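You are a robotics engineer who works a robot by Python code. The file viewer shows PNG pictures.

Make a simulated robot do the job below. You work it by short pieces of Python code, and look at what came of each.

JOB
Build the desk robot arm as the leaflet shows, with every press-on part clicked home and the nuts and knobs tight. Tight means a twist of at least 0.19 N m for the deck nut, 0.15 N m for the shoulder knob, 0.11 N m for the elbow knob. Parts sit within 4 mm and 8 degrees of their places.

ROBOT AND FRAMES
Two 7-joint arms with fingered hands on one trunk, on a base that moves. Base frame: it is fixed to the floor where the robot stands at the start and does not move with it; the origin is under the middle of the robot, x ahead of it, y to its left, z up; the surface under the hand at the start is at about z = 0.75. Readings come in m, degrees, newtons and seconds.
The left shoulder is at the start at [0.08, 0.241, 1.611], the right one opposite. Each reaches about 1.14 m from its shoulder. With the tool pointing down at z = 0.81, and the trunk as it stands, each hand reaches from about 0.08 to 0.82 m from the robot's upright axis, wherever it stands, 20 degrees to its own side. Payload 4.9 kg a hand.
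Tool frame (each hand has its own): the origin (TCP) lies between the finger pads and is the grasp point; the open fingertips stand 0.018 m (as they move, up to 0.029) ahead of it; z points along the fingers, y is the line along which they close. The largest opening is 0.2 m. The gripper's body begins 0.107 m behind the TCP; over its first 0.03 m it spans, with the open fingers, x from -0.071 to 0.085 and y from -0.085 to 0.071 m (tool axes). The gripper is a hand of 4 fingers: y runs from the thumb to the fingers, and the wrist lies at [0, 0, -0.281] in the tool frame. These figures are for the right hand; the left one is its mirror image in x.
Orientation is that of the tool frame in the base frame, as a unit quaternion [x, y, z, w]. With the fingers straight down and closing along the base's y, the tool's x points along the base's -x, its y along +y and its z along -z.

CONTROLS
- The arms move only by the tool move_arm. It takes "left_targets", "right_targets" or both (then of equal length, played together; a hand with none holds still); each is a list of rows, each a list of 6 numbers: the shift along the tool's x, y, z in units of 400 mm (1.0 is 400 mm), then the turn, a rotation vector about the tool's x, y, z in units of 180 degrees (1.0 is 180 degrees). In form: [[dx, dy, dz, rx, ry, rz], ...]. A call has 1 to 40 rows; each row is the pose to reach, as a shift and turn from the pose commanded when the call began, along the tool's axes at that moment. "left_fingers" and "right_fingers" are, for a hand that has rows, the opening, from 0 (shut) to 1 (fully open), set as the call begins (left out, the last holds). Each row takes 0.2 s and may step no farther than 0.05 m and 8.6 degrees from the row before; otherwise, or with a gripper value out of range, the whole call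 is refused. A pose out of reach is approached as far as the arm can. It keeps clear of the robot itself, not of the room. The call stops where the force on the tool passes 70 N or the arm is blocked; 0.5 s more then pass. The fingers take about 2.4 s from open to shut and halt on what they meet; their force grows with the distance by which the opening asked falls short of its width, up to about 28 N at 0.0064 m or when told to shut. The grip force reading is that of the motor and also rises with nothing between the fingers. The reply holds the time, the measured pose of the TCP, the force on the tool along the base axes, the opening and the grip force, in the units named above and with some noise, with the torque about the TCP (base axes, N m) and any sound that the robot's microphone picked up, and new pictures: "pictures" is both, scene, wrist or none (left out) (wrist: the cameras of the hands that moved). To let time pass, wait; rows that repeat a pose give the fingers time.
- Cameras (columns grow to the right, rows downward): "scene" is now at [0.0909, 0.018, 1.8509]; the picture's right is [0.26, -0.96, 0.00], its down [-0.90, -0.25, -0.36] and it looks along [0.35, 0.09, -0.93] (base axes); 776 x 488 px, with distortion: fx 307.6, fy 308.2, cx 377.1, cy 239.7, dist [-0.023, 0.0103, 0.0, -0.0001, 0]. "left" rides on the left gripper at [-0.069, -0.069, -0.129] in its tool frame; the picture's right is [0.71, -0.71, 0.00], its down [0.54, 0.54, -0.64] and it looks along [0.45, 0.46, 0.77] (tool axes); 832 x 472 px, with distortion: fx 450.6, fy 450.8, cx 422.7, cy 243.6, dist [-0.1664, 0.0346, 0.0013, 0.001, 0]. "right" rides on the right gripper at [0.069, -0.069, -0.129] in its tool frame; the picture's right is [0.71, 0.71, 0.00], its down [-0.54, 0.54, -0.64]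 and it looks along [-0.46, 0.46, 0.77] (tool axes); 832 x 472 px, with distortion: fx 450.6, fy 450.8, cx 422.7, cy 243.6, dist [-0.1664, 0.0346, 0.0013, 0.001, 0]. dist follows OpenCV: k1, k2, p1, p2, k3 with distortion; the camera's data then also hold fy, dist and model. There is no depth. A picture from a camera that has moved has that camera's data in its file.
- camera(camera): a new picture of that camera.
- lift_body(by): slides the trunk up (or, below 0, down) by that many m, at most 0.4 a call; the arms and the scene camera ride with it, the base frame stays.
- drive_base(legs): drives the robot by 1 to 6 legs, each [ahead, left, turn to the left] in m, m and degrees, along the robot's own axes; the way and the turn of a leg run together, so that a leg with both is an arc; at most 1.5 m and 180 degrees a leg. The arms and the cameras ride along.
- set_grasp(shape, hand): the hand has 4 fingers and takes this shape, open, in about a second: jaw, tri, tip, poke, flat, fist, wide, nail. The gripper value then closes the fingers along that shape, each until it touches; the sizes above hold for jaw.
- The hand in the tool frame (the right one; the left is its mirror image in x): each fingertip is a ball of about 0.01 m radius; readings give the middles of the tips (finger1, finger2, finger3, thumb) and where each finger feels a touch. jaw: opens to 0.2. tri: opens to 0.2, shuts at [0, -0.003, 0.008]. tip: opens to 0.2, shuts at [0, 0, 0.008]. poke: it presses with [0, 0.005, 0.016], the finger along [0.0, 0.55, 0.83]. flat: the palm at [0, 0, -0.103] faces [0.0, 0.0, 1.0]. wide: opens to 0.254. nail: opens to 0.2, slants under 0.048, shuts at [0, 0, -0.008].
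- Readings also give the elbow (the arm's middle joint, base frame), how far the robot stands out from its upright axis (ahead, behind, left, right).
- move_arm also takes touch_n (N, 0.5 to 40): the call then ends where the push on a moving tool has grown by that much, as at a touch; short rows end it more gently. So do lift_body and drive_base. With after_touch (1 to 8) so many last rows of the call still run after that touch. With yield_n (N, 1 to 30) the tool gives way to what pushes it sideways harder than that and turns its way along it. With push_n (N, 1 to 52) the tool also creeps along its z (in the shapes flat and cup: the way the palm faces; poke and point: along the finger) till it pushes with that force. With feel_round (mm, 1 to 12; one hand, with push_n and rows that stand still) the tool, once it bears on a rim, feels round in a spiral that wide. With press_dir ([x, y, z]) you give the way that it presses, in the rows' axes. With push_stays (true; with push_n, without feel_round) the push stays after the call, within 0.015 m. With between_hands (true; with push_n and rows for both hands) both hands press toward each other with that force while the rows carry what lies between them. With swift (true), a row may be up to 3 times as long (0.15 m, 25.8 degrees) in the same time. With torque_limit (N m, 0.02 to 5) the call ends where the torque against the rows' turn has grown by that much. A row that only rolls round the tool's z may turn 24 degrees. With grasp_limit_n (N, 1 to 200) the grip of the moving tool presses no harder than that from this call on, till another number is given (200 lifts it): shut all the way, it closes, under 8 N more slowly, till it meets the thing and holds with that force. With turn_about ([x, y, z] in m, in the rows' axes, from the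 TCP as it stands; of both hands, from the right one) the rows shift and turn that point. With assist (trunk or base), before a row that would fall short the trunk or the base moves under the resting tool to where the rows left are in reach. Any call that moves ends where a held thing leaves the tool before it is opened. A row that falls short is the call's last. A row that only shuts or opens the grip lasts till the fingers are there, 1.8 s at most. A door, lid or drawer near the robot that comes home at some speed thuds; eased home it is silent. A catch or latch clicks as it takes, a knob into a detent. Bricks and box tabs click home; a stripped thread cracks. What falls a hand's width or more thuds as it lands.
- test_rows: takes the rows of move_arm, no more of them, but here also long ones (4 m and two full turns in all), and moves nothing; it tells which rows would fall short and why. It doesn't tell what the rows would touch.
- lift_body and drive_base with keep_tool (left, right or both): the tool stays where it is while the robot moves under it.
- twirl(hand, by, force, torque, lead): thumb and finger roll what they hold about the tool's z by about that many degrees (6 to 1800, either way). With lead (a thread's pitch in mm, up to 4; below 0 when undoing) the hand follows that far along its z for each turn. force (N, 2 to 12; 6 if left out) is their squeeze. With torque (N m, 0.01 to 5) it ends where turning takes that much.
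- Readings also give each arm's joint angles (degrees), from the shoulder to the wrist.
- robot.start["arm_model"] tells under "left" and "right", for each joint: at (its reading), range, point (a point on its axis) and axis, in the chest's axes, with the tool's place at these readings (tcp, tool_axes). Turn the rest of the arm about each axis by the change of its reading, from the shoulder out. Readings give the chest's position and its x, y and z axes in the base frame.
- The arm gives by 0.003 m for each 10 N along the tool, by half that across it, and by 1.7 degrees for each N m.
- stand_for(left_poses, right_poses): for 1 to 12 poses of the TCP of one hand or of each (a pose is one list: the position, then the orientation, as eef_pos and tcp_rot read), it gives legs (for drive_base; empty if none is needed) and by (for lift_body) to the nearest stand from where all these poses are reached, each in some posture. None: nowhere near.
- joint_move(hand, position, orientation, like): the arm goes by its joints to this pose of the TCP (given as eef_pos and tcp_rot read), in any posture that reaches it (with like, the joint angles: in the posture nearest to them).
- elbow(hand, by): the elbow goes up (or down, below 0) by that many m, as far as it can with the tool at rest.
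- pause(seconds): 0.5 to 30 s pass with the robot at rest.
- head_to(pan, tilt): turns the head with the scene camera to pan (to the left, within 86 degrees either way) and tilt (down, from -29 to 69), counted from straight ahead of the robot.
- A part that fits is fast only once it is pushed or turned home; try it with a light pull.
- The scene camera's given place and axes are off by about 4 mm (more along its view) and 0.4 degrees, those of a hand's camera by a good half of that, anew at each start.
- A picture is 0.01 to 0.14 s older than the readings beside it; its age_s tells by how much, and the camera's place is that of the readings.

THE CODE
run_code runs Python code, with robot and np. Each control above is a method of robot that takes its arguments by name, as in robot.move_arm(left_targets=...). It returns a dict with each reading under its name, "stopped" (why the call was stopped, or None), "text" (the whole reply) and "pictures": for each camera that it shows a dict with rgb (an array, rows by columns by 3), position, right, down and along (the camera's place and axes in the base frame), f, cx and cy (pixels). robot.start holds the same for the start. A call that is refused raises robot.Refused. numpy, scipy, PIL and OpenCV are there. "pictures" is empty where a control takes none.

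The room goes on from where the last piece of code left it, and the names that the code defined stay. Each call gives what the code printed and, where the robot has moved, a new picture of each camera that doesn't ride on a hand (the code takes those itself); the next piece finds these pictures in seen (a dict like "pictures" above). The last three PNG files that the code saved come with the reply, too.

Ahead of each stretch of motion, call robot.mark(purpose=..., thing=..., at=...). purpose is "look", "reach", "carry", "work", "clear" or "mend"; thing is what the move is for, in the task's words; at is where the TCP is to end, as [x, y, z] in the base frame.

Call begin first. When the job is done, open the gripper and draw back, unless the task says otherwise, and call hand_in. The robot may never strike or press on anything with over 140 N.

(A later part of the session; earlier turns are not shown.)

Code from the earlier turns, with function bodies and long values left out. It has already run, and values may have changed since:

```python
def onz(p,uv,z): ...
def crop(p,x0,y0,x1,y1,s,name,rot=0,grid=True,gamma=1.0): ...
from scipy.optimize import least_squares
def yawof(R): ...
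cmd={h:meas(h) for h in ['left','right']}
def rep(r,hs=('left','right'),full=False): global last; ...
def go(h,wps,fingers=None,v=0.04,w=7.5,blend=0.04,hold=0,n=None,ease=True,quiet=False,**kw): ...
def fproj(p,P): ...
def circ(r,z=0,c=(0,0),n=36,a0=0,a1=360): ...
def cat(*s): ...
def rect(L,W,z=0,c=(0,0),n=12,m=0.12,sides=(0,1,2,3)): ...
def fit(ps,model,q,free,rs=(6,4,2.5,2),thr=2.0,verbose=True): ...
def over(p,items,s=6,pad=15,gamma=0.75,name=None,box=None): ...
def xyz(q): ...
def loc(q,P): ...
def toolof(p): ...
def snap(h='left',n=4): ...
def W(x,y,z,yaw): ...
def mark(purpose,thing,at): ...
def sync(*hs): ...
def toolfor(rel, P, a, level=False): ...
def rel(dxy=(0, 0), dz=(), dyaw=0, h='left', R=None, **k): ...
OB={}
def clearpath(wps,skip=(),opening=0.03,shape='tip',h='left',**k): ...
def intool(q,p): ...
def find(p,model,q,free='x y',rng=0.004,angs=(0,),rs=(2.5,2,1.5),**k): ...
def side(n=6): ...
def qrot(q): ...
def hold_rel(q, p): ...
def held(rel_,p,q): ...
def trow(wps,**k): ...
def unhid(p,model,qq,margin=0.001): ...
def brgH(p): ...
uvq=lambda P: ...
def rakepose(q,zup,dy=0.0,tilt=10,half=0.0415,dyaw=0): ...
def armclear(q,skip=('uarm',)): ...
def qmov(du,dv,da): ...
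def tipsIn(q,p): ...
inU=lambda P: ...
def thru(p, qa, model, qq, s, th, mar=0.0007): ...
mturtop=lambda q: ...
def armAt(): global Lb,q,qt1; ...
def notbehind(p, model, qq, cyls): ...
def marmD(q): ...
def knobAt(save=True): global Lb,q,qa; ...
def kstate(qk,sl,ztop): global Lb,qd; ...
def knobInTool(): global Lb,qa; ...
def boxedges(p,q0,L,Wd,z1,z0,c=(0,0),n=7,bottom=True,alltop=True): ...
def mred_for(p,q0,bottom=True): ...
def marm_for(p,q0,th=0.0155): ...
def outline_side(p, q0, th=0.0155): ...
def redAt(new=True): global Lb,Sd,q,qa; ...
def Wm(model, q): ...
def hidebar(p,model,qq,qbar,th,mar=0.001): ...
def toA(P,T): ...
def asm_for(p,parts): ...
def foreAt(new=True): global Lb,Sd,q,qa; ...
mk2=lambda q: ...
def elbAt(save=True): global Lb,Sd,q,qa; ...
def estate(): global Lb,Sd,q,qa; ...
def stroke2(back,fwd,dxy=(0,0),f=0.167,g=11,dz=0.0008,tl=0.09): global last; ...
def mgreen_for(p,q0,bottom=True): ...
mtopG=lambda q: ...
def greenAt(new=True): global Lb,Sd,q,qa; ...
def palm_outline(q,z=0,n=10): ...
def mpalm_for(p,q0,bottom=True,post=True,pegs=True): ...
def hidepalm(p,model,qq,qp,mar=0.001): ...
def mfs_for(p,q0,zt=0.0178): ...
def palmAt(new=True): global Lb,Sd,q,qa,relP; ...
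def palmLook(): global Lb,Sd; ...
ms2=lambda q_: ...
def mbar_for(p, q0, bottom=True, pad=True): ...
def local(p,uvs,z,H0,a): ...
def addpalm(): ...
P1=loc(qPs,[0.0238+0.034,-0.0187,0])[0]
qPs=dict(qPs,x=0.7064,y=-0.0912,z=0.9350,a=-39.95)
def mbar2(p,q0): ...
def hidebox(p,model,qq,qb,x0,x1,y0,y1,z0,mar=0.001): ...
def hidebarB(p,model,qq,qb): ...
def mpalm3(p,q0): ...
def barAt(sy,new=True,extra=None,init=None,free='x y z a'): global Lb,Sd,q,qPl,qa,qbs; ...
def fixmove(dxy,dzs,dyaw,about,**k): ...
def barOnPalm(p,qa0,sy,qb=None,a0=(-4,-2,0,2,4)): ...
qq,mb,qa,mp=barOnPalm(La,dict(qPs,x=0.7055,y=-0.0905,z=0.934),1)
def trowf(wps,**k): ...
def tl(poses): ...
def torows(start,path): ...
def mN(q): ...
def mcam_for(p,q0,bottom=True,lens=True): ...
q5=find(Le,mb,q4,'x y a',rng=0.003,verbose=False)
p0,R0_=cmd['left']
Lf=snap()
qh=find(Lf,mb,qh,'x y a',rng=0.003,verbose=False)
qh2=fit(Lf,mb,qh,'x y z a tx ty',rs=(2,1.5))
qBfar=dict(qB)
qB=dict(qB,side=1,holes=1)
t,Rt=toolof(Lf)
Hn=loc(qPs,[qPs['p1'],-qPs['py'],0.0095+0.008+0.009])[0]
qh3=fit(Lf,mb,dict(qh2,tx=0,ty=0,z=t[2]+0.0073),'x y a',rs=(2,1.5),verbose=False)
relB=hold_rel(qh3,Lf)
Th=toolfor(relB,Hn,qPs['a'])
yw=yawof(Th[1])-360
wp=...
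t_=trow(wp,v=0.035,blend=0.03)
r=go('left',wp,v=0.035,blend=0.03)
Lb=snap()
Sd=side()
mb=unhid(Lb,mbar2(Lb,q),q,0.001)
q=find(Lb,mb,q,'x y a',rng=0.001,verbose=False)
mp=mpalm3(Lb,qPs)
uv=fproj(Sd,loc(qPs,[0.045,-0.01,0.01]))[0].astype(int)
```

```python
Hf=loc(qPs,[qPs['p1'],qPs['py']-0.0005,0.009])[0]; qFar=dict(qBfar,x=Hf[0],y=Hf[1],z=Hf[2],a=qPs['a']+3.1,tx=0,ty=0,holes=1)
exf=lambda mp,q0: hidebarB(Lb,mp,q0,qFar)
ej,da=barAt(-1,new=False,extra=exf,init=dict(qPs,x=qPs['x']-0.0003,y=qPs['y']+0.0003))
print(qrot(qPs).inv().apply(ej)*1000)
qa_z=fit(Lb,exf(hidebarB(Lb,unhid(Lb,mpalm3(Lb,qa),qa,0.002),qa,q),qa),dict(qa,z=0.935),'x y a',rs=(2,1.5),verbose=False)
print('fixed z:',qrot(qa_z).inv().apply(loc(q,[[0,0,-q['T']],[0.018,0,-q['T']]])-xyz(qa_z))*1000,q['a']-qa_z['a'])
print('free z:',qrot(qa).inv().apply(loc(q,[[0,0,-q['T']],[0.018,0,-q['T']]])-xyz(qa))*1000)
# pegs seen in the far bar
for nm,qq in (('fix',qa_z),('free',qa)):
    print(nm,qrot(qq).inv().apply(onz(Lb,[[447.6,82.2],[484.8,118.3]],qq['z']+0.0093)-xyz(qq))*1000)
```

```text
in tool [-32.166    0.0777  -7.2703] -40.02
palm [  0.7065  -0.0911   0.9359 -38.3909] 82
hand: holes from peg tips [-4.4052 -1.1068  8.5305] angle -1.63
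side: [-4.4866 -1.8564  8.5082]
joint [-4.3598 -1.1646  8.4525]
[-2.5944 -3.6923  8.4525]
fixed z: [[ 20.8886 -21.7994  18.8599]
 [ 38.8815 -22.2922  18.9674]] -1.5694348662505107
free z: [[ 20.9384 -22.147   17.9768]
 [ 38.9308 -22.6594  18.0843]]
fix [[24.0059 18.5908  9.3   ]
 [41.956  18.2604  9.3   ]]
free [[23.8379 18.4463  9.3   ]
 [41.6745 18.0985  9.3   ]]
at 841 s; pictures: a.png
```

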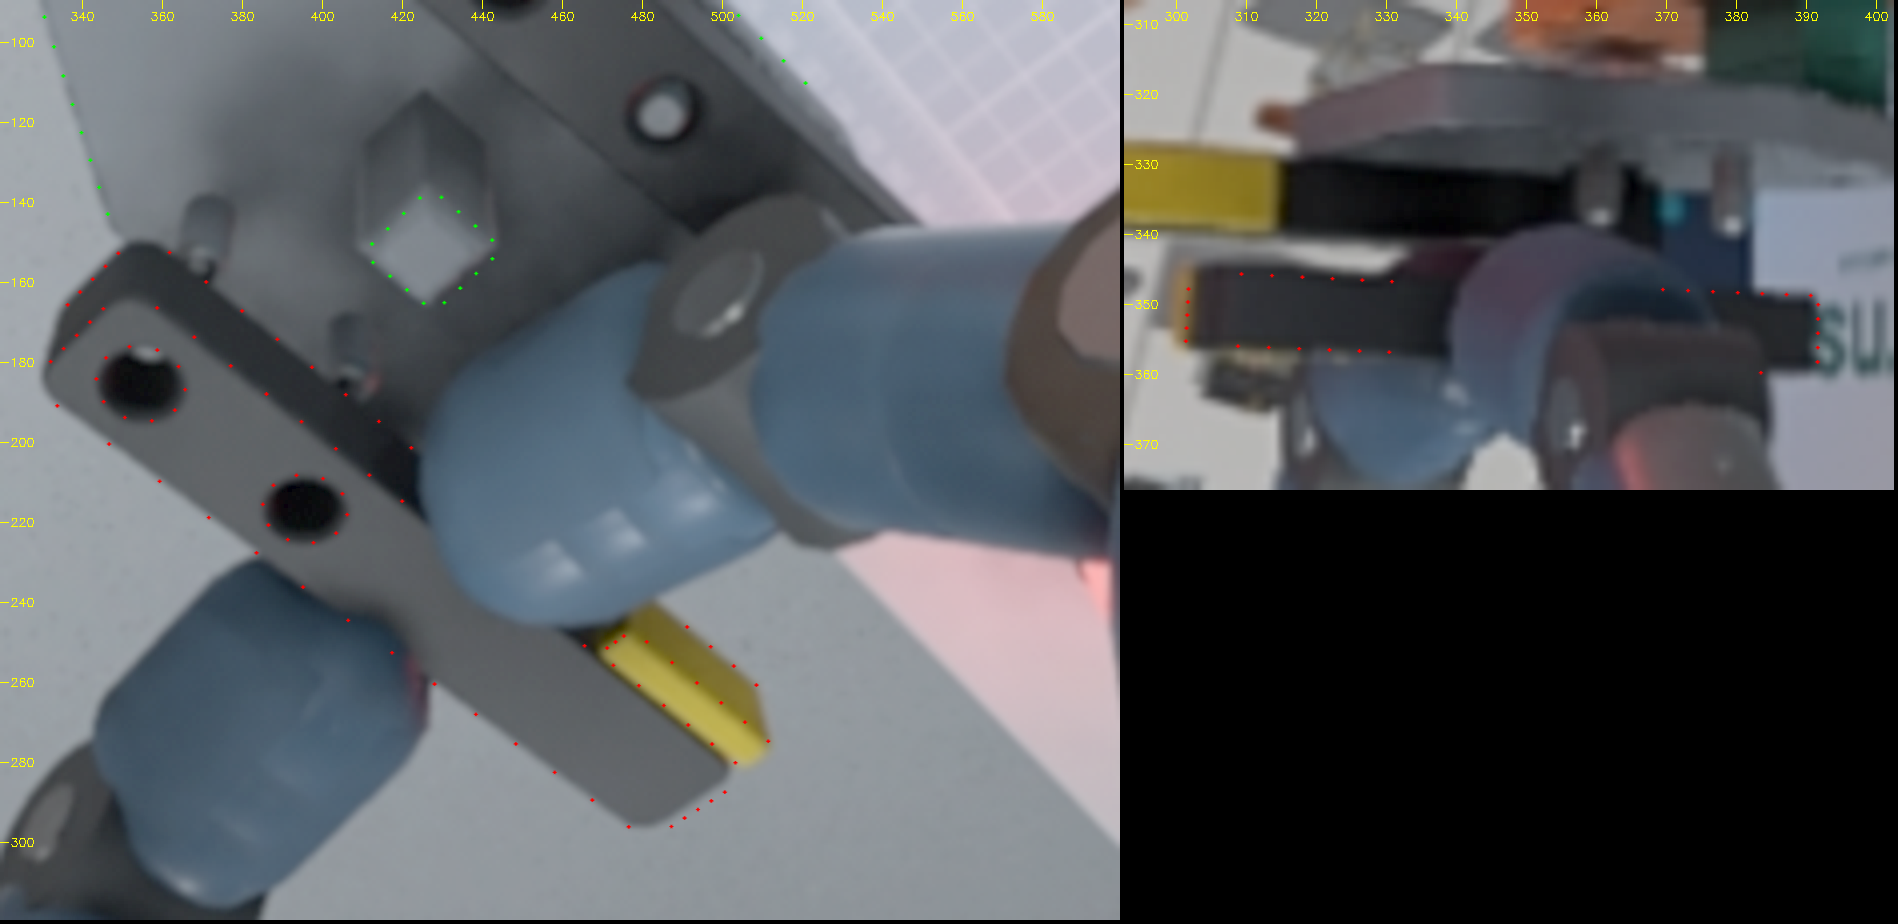

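```python
def mpegs(q):
    out=[]
    for x in (q['p1'],q['p1']+0.018):
        out+=[circ(0.0025,0,(x,-q['py']),10),circ(0.0016,0.0095,(x,-q['py']),8),circ(0.0016,0.0095,(x,q['py']),8)]
    return cat(*out,rect(q['sp'],q['sp'],q['hq'],(q['xp'],0),4,0.15),rect(q['sp'],q['sp'],0,(q['xp'],0),4,0.15),rect(0.008,0.008,0,(0,0),4,0.15))
over(Lb,[(mpegs,dict(qPs,x=qPs['x']+0.0002,y=qPs['y']+0.0006,a=-39.6))],s=9,box=(325,40,510,200),gamma=0.6,name='a.png')
```

```text
at 841 s; pictures: a.png
```

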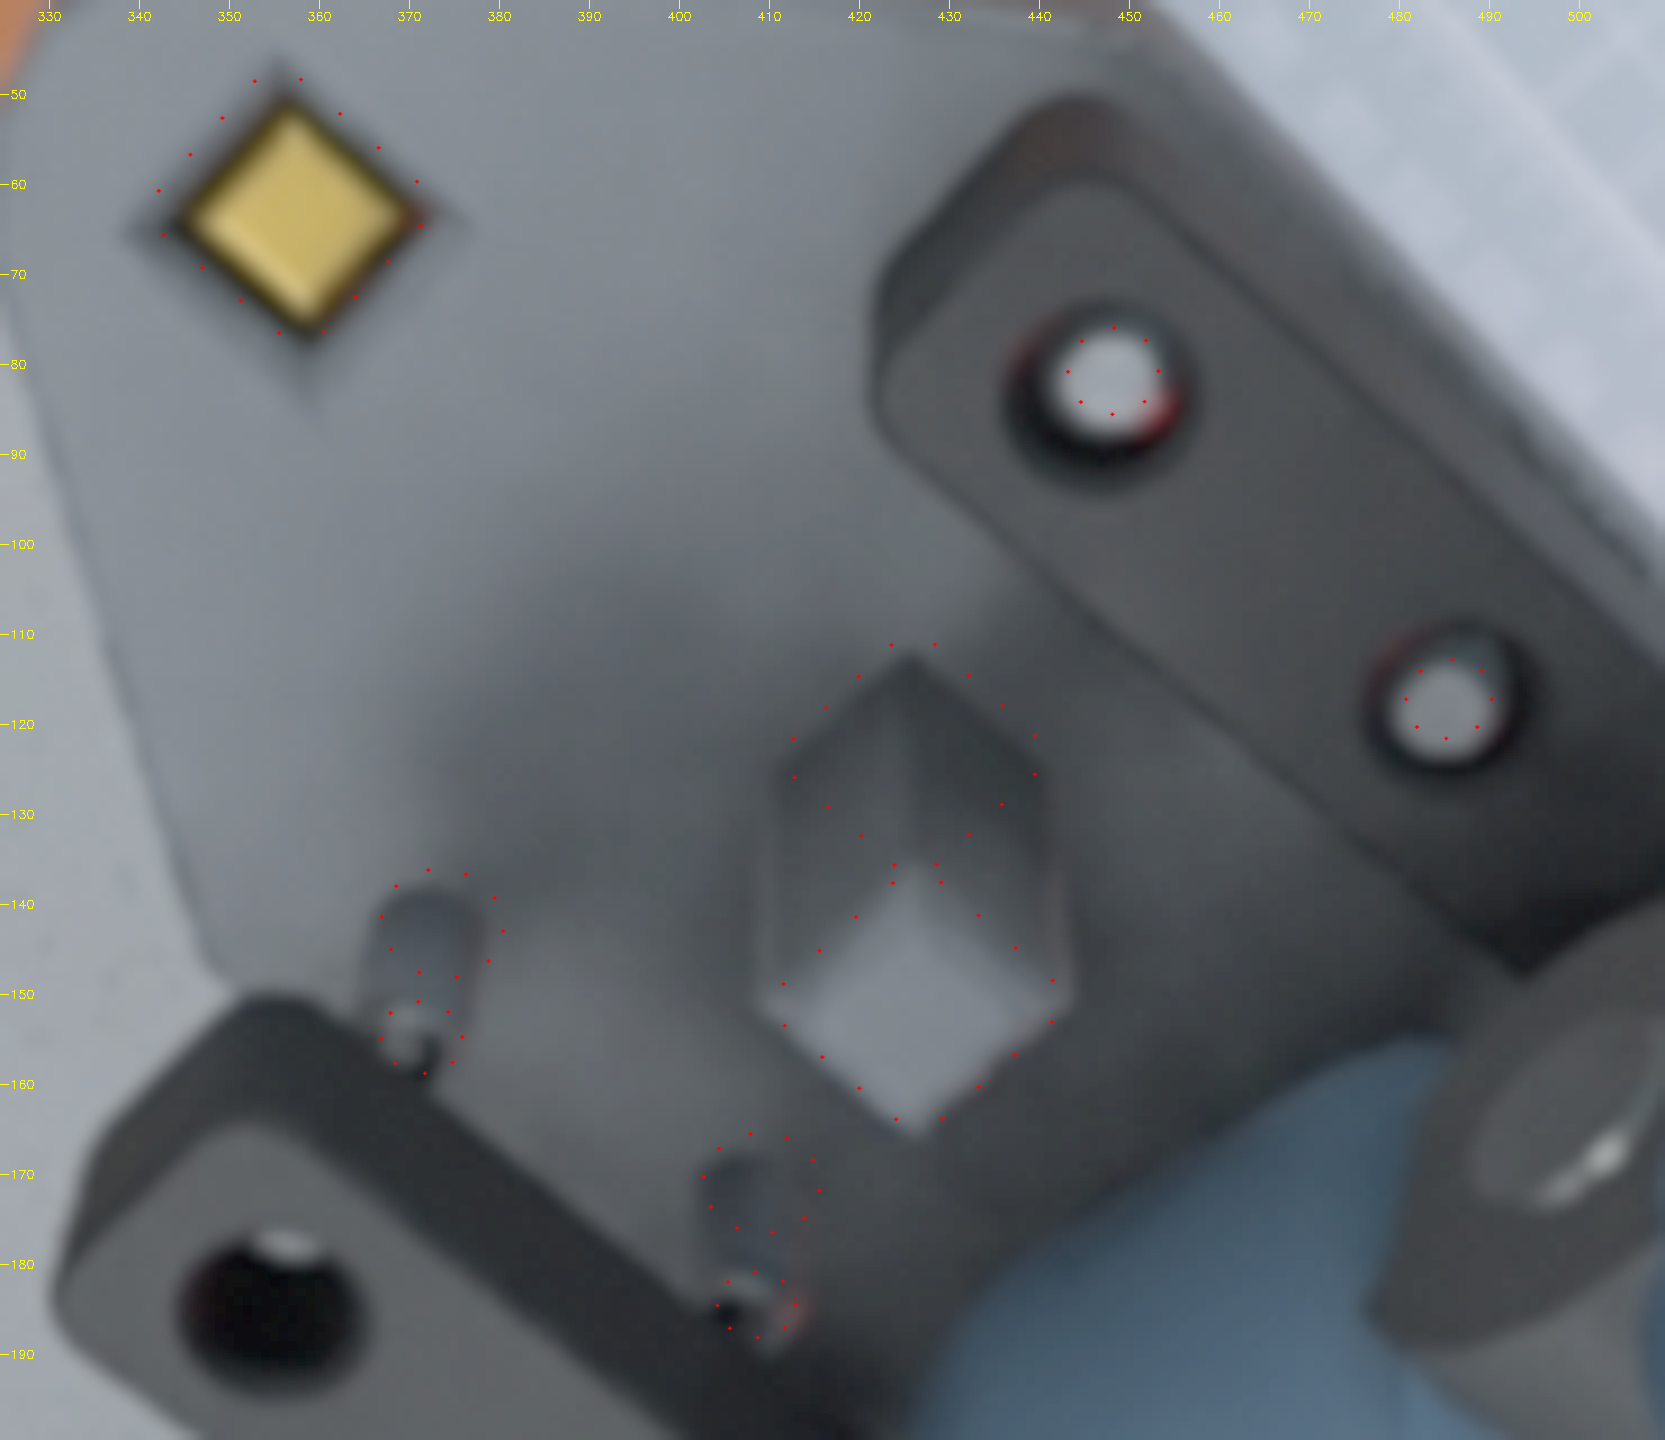

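```python
pts=[((0,0,-0.0005),(357.6,63.8)),((0.0324,0,0.0203),(426.0,151.8)),((0.0237,0.0188,0.0095),(447.7,82.3)),((0.0417,0.0188,0.0095),(484.8,118.3)),((0.0237,-0.0188,0),(372.2,143.8)),((0.0417,-0.0188,0),(408.2,173.0)),((0.0237,-0.0188,0.0085),(370.3,154.8)),((0.0417,-0.0188,0.0085),(408.3,184.8)),((0.0284,0.004,0),(425.6,111.5))]
def solvePalm(p,pts,q0,free='x y z a'):
    free=free.split(); sc=np.array([1 if k=='a' else 1e-3 for k in free]); P=np.array([a for a,b in pts]); U=np.array([b for a,b in pts])
    def res(x): qq=dict(q0); qq.update(zip(free,x*sc)); return (fproj(p,loc(qq,P))-U).ravel()
    s=least_squares(res,np.array([q0[k] for k in free])/sc); qq=dict(q0); qq.update(zip(free,map(float,s.x*sc))); print([round(qq[k],4) for k in 'xyza'],np.round(s.fun,1)); return qq
for fr in ('x y z a','x y a'):
    qa=solvePalm(Lb,pts,qPs,fr); print(qrot(qa).inv().apply(loc(q,[[0,0,-q['T']],[0.018,0,-q['T']]])-xyz(qa))*1000,q['a']-qa['a'])
```

```text
[0.7065, -0.091, 0.9353, -39.8177] [-1.1 -0.2 -0.1  0.9  0.1  0.3  0.1  0.8  0.9 -0.3  0.2 -0.6  0.7  0.1 -0.4 -0.3 -0.2 -1. ]
[[ 21.5412 -21.6922  18.5993]
 [ 39.5407 -21.7565  18.7068]] -0.20516609695561527
[0.7065, -0.0911, 0.935, -39.8246] [-1.  -0.1 -0.1  0.9  0.   0.4 -0.   0.8  0.9 -0.3  0.2 -0.7  0.7 -0.  -0.4 -0.4 -0.2 -0.9]
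[[ 21.4599 -21.5996  18.8599]
 [ 39.4595 -21.6617  18.9674]] -0.19829092811693982
at 841 s; pictures: none, as the robot has not moved
```

```python
d=qrot(qa).apply([0.0023,0.0031,0])[:2]
r=fixmove(d,[-0.007],0.2,np.array([-0.023,0,0]),v=0.005)
Lb=snap(); Sd=side()
q=held(relB,Lb,qB); mb=unhid(Lb,mbar2(Lb,q),q,0.001); q=find(Lb,mb,q,'x y a',rng=0.001,verbose=False); print('in tool',intool(q,Lb)*1000,round(q['a'],2))
over(Lb,[(mpegs,qa),(mb,q)],s=8,box=(320,40,520,240),gamma=0.6,name='a.png')
crop(Sd,uv[0]-60,uv[1]-35,uv[0]+60,uv[1]+35,12,'b.png',rot=180,gamma=0.7)
print(qrot(qa).inv().apply(loc(q,[[0,0,-q['T']],[0.018,0,-q['T']]])-xyz(qa))*1000,q['a']-qa['a'])
```

```text
t 842.0 stopped: None
left [ 0.7382 -0.1411  0.9484] yaw 140.01 z [ 0.0012 -0.0026 -1.    ] F [0.4, 0.8, 0.6] M [-0.02, 0.01, -0.01] open 0.0098 grip 6.0
  > left_touch: [-, [-0.0004, 0.0077, -0.008], -, [0.0004, -0.0057, -0.0081]]
  > left joints allow a turn about the tool's z of: [80.0, -290.0]
L269 [ 0.7383 -0.1415  0.948 ] yaw 139.95 z [ 0.0013 -0.0045]
in tool [-32.1366   0.0924  -7.2705] -39.91
[[ 24.536  -18.2737  11.2543]
 [ 42.5358 -18.299   11.3401]] -0.08096179488092758
at 842 s; pictures: scene, a.png, b.png
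```

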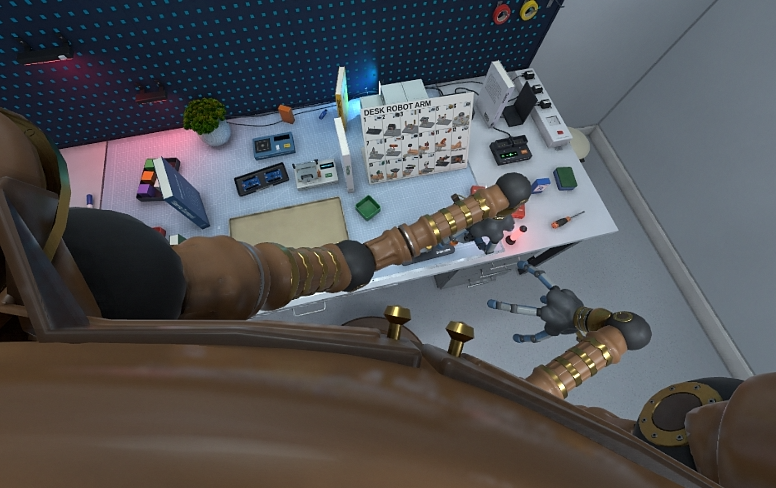

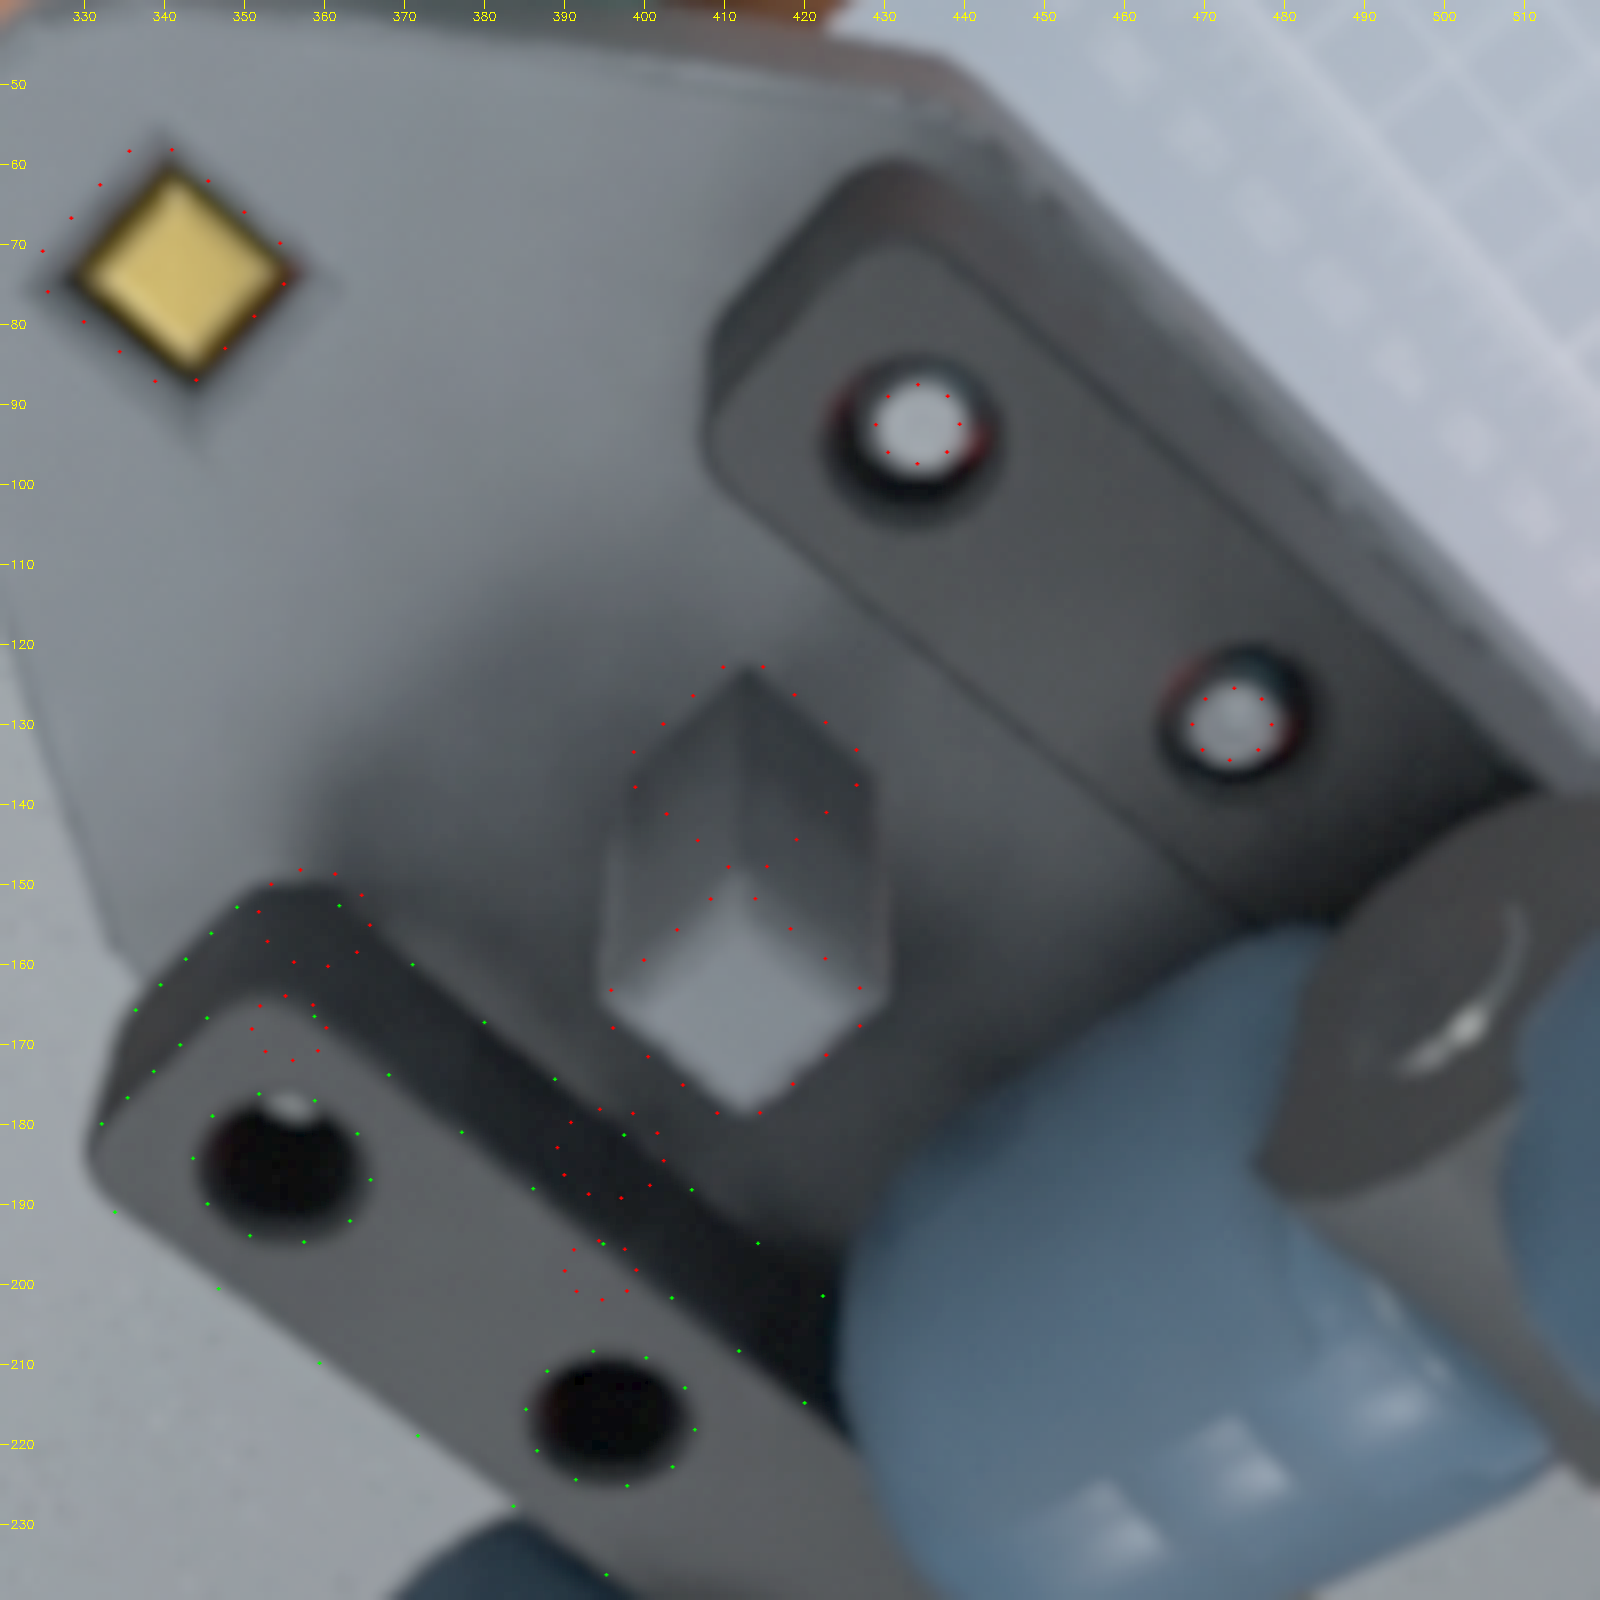

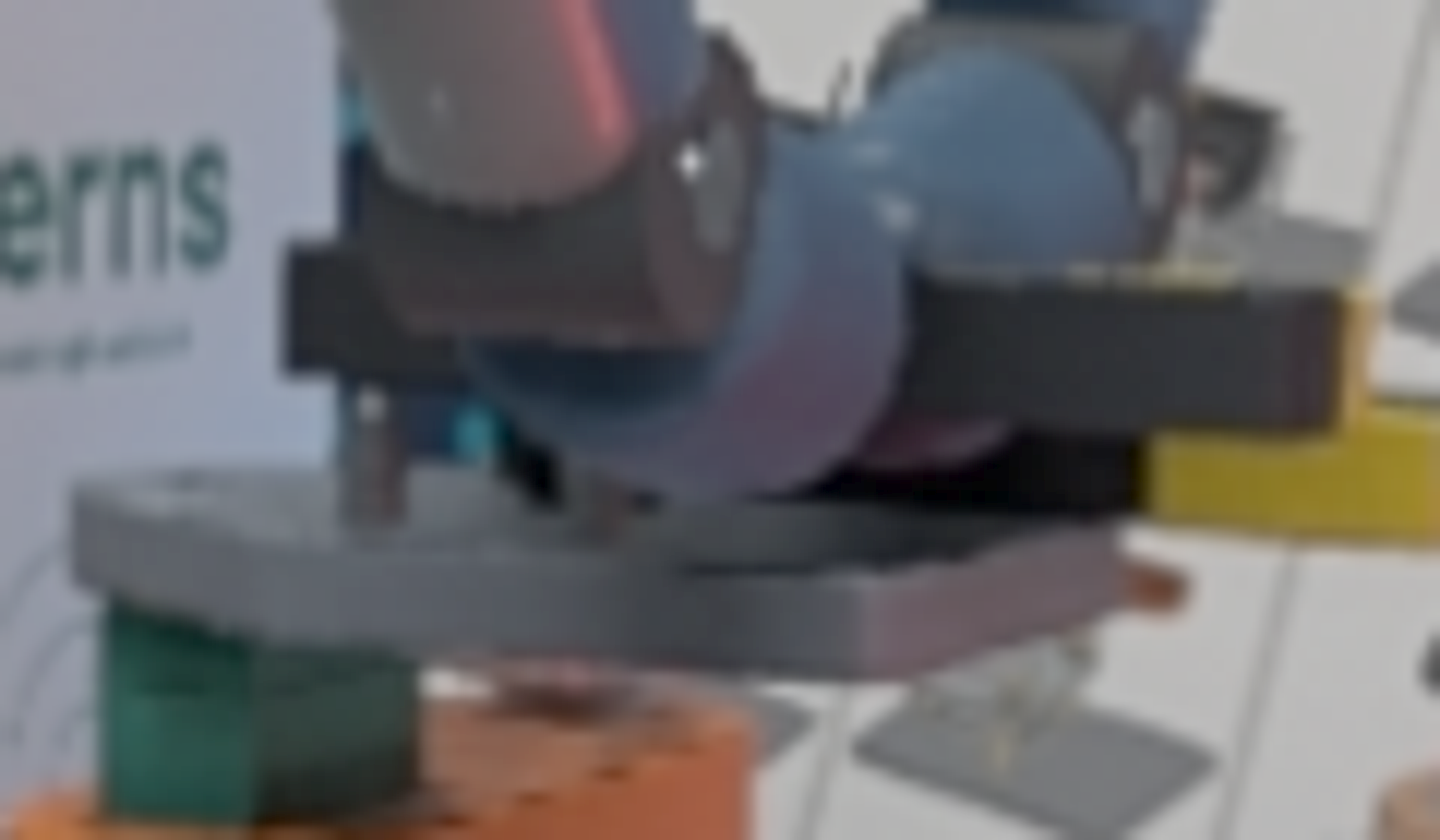

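```python
ej,da=barAt(-1,new=False,extra=exf,init=qa,free='x y')
print(qrot(qPs).inv().apply(ej)*1000)
ds=loc(qPs,[0.03,-0.0188,0.01])[0]-Sd['position']; print(qrot(qPs).inv().apply(ds/np.linalg.norm(ds)))
```

```text
in tool [-32.1366   0.0924  -7.2705] -39.91
palm [  0.7069  -0.0915   0.935  -39.8996] 84
hand: holes from peg tips [0.5964 0.2381 1.7972] angle -0.01
side: [-0.4137 -0.8581  0.653 ]
joint [ 0.1499 -0.2523  0.7579]
[ 0.2769 -0.0971  0.7579]
[-0.4373  0.8951 -0.0868]
at 842 s; pictures: a.png
```

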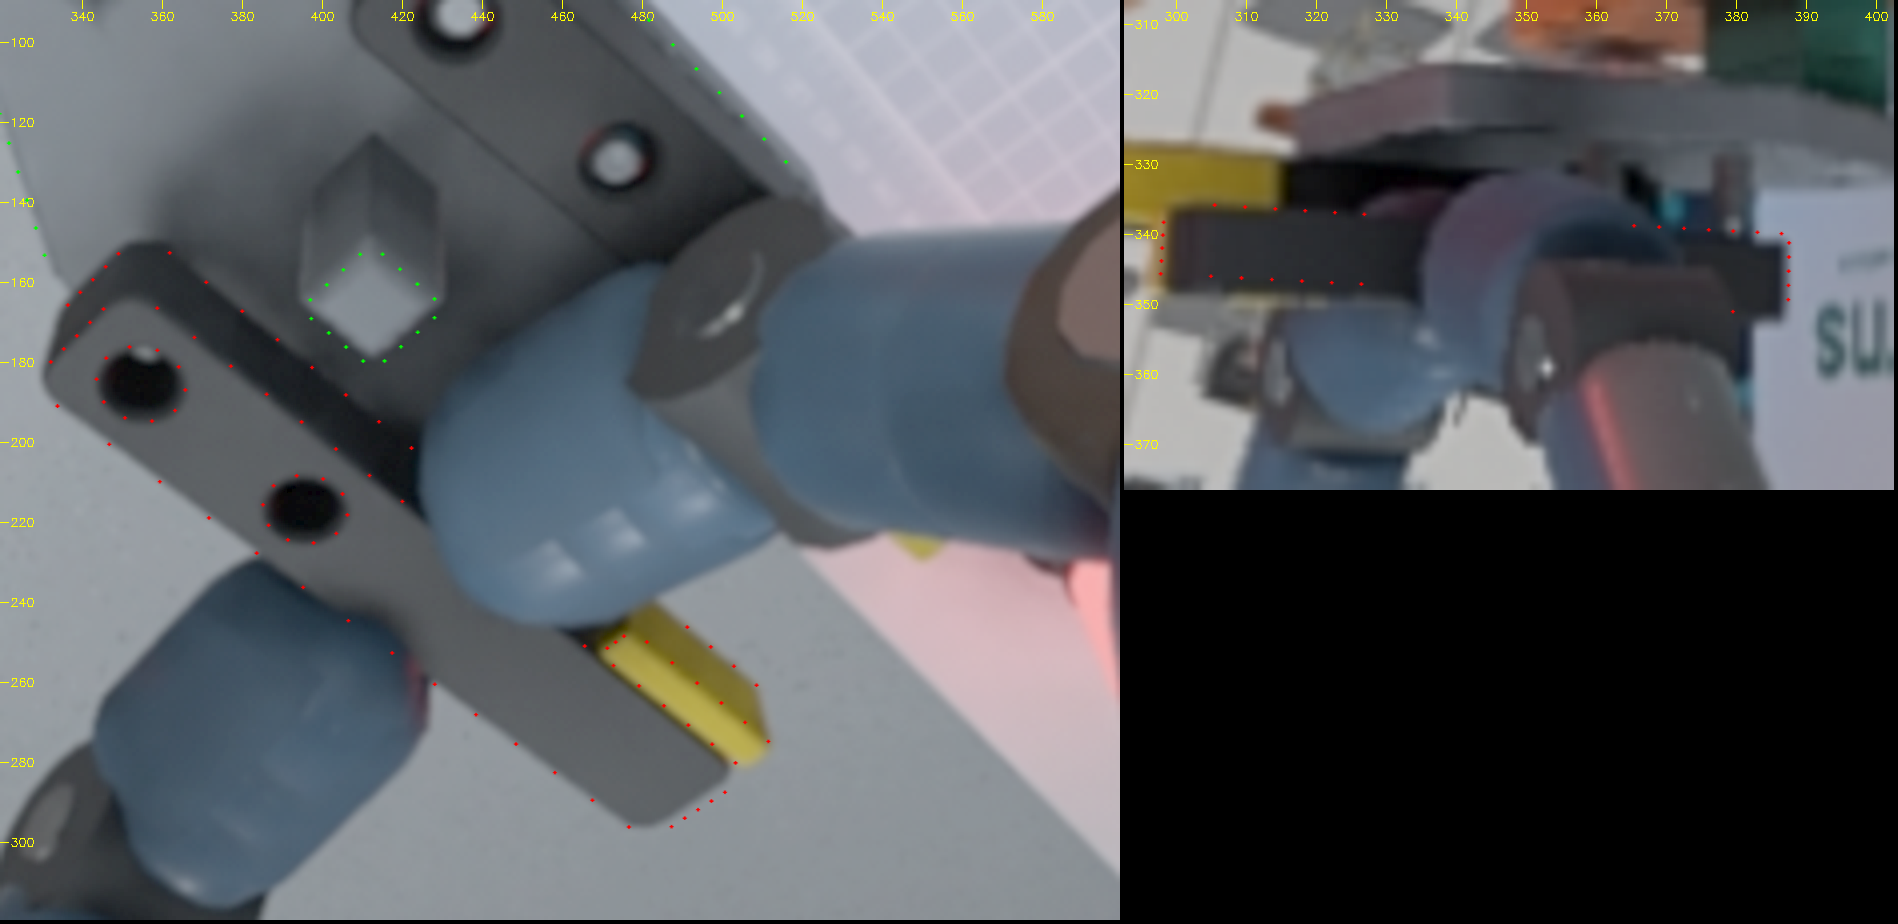

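```python
d=qrot(qa).apply([-0.0005,-0.0002,0])[:2]
r=rel(d,[-0.001,-0.0085],v=0.0015,blend=0.0005,touch_n=1.5); print(r['left_touch'])
Lb=snap(); Sd=side()
q=held(relB,Lb,qB); mb=unhid(Lb,mbar2(Lb,q),q,0.001); q=find(Lb,mb,q,'x y a',rng=0.001,verbose=False); print('in tool',intool(q,Lb)*1000,round(q['a'],2))
over(Lb,[(mpegs,qa),(mb,q)],s=5,box=(300,50,580,310),gamma=0.6,name='a.png')
crop(Sd,uv[0]-60,uv[1]-35,uv[0]+60,uv[1]+35,12,'b.png',rot=180,gamma=0.7)
print(qrot(qa).inv().apply(loc(q,[[0,0,-q['T']],[0.018,0,-q['T']]])-xyz(qa))*1000,q['a']-qa['a'])
```

```text
t 843.9 stopped: stopped in row 7 (left hand): the force on the tool changed by as much as was asked; the commanded pose now lies on the row's line, as far along as the tool got
left [ 0.7365 -0.1421  0.9429] yaw 140.01 z [ 0.0012 -0.0026 -1.    ] F [-0.1, 0.2, 0.2] M [0.04, -0.01, 0.02] open 0.0098 grip 5.5
  > left_touch: [-, [0.0005, 0.0069, -0.008], -, [0.0002, -0.0088, -0.0081]]
  > left joints allow a turn about the tool's z of: [80.0, -290.0]
  > stopped in row 7 (left hand): the force on the tool changed by as much as was asked; the commanded pose now lies on the row's line, as far along as the tool got
[None, [0.0005, 0.0069, -0.008], None, [0.0002, -0.0088, -0.0081]]
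L270 [ 0.7375 -0.1422  0.9432] yaw 139.94 z [ 0.0012 -0.004 ]
in tool [-32.1543   0.0578  -7.2708] -40.06
[[ 23.8228 -19.2978   6.4209]
 [ 41.8225 -19.3488   6.5001]] -0.16282475717242306
at 844 s; pictures: scene, a.png, b.png
```

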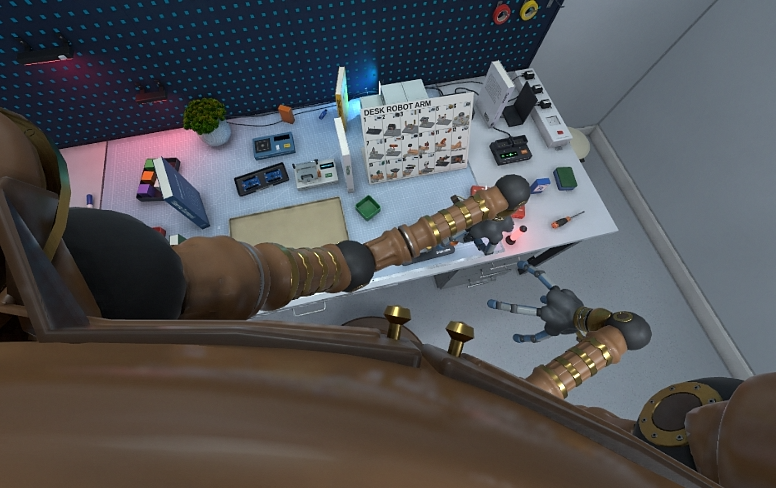

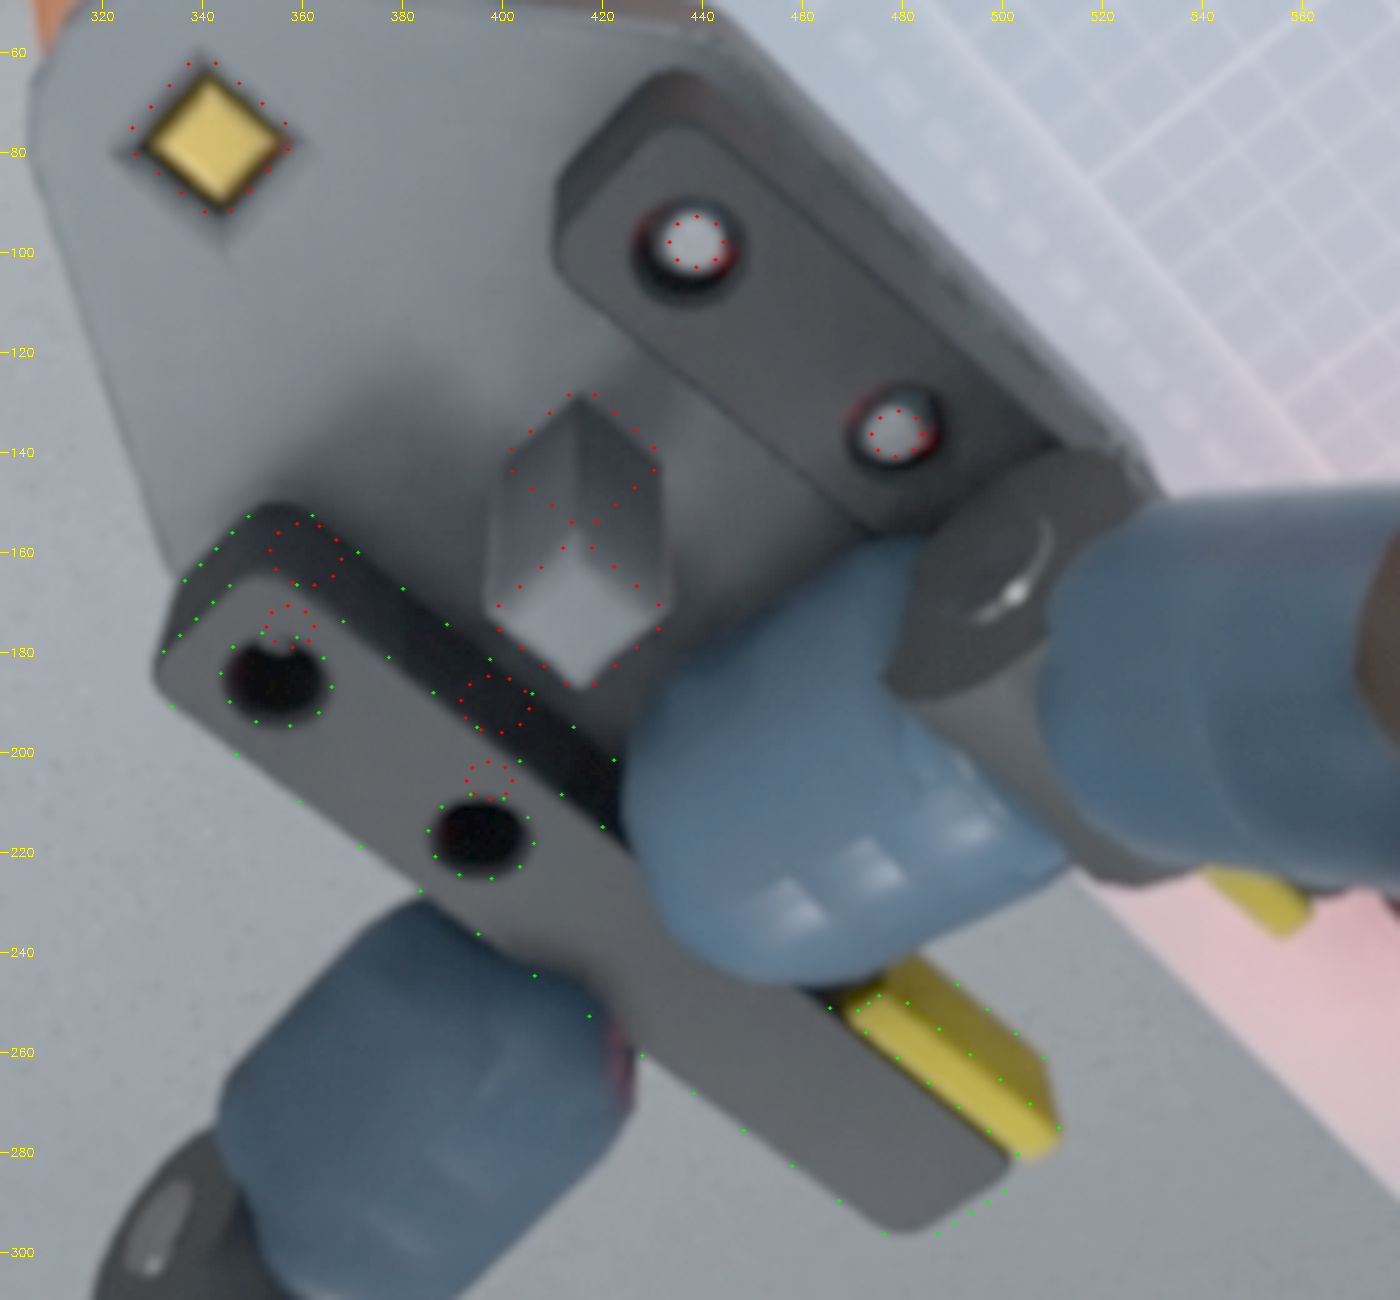

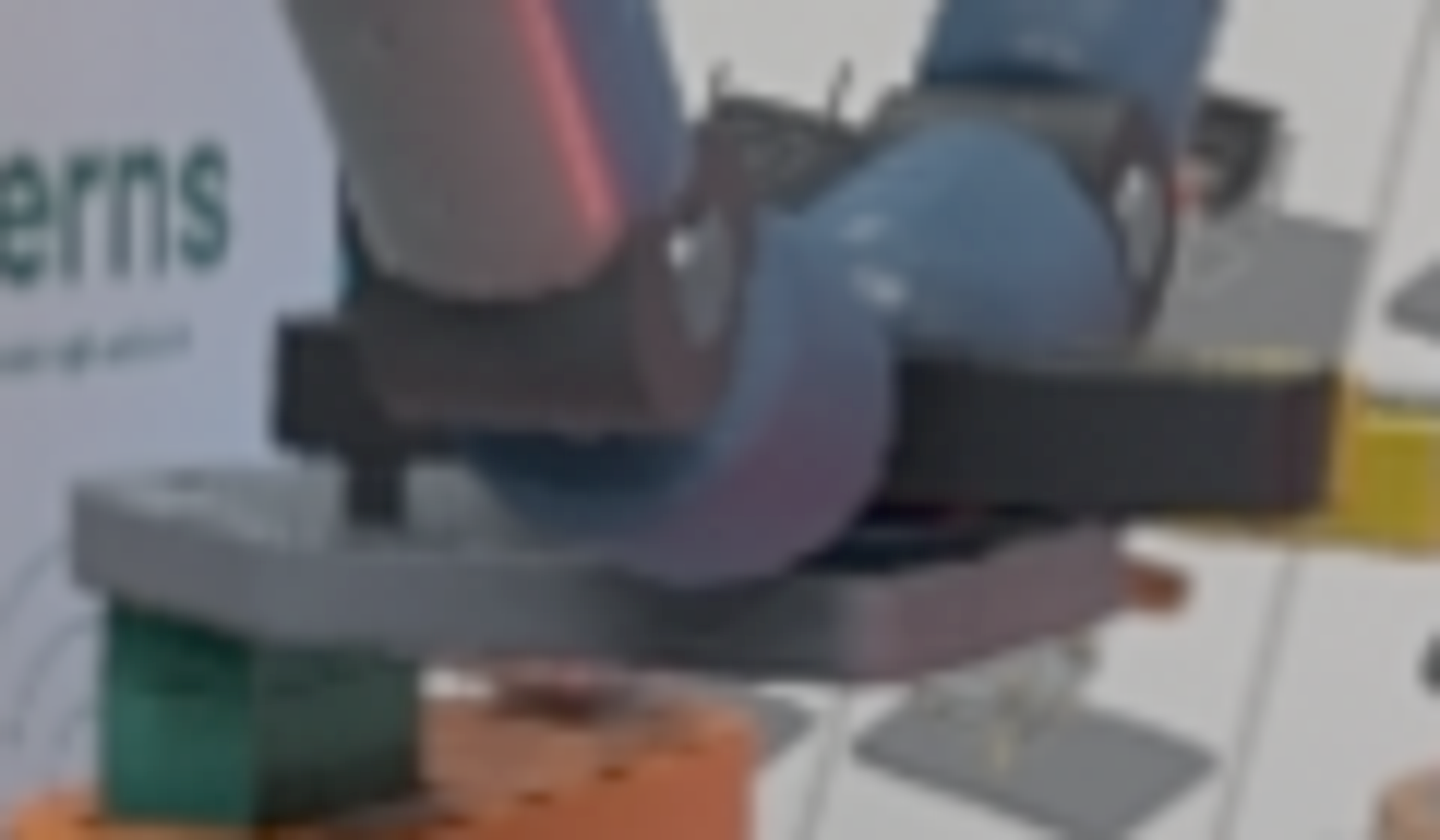

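```python
p0,R0_=cmd['left']; mark('clear','gripper finger',p0+[0,0,0.03])
r=robot.move_arm(left_targets=[[0]*6]*2,left_fingers=0.08,grasp_limit_n=200); rep(r,['left']); print(r['left_fingertips'])
Lb=snap(); Sd=side()
crop(Lb,300,50,580,310,5,'a.png',gamma=0.6)
crop(Sd,uv[0]-60,uv[1]-35,uv[0]+60,uv[1]+35,12,'b.png',rot=180,gamma=0.7)
```

```text
t 845.1 stopped: None
left [ 0.7375 -0.1412  0.9433] yaw 140.01 z [ 0.0012 -0.0026 -1.    ] F [-0.5, -0.9, 0.5] M [0.01, -0.05, 0.0] open 0.0155 grip 0.0
  > left_mean force: [-0.42, -0.42, 0.48]
  > left_touch: [-, -, -, [-0.0008, -0.0317, -0.0032]]
  > right_mean force: [-0.02, 0.27, 0.06]
  > left joints allow a turn about the tool's z of: [80.0, -290.0]
[[-0.1158, -0.0004, 0.0051], [-0.001, 0.0171, -0.0081], [0.1146, -0.0005, 0.0053], [-0.0001, -0.0168, -0.0091]]
L271 [ 0.7372 -0.1408  0.9436] yaw 139.97 z [ 0.0028 -0.0046]
at 845 s; pictures: scene, a.png, b.png
```

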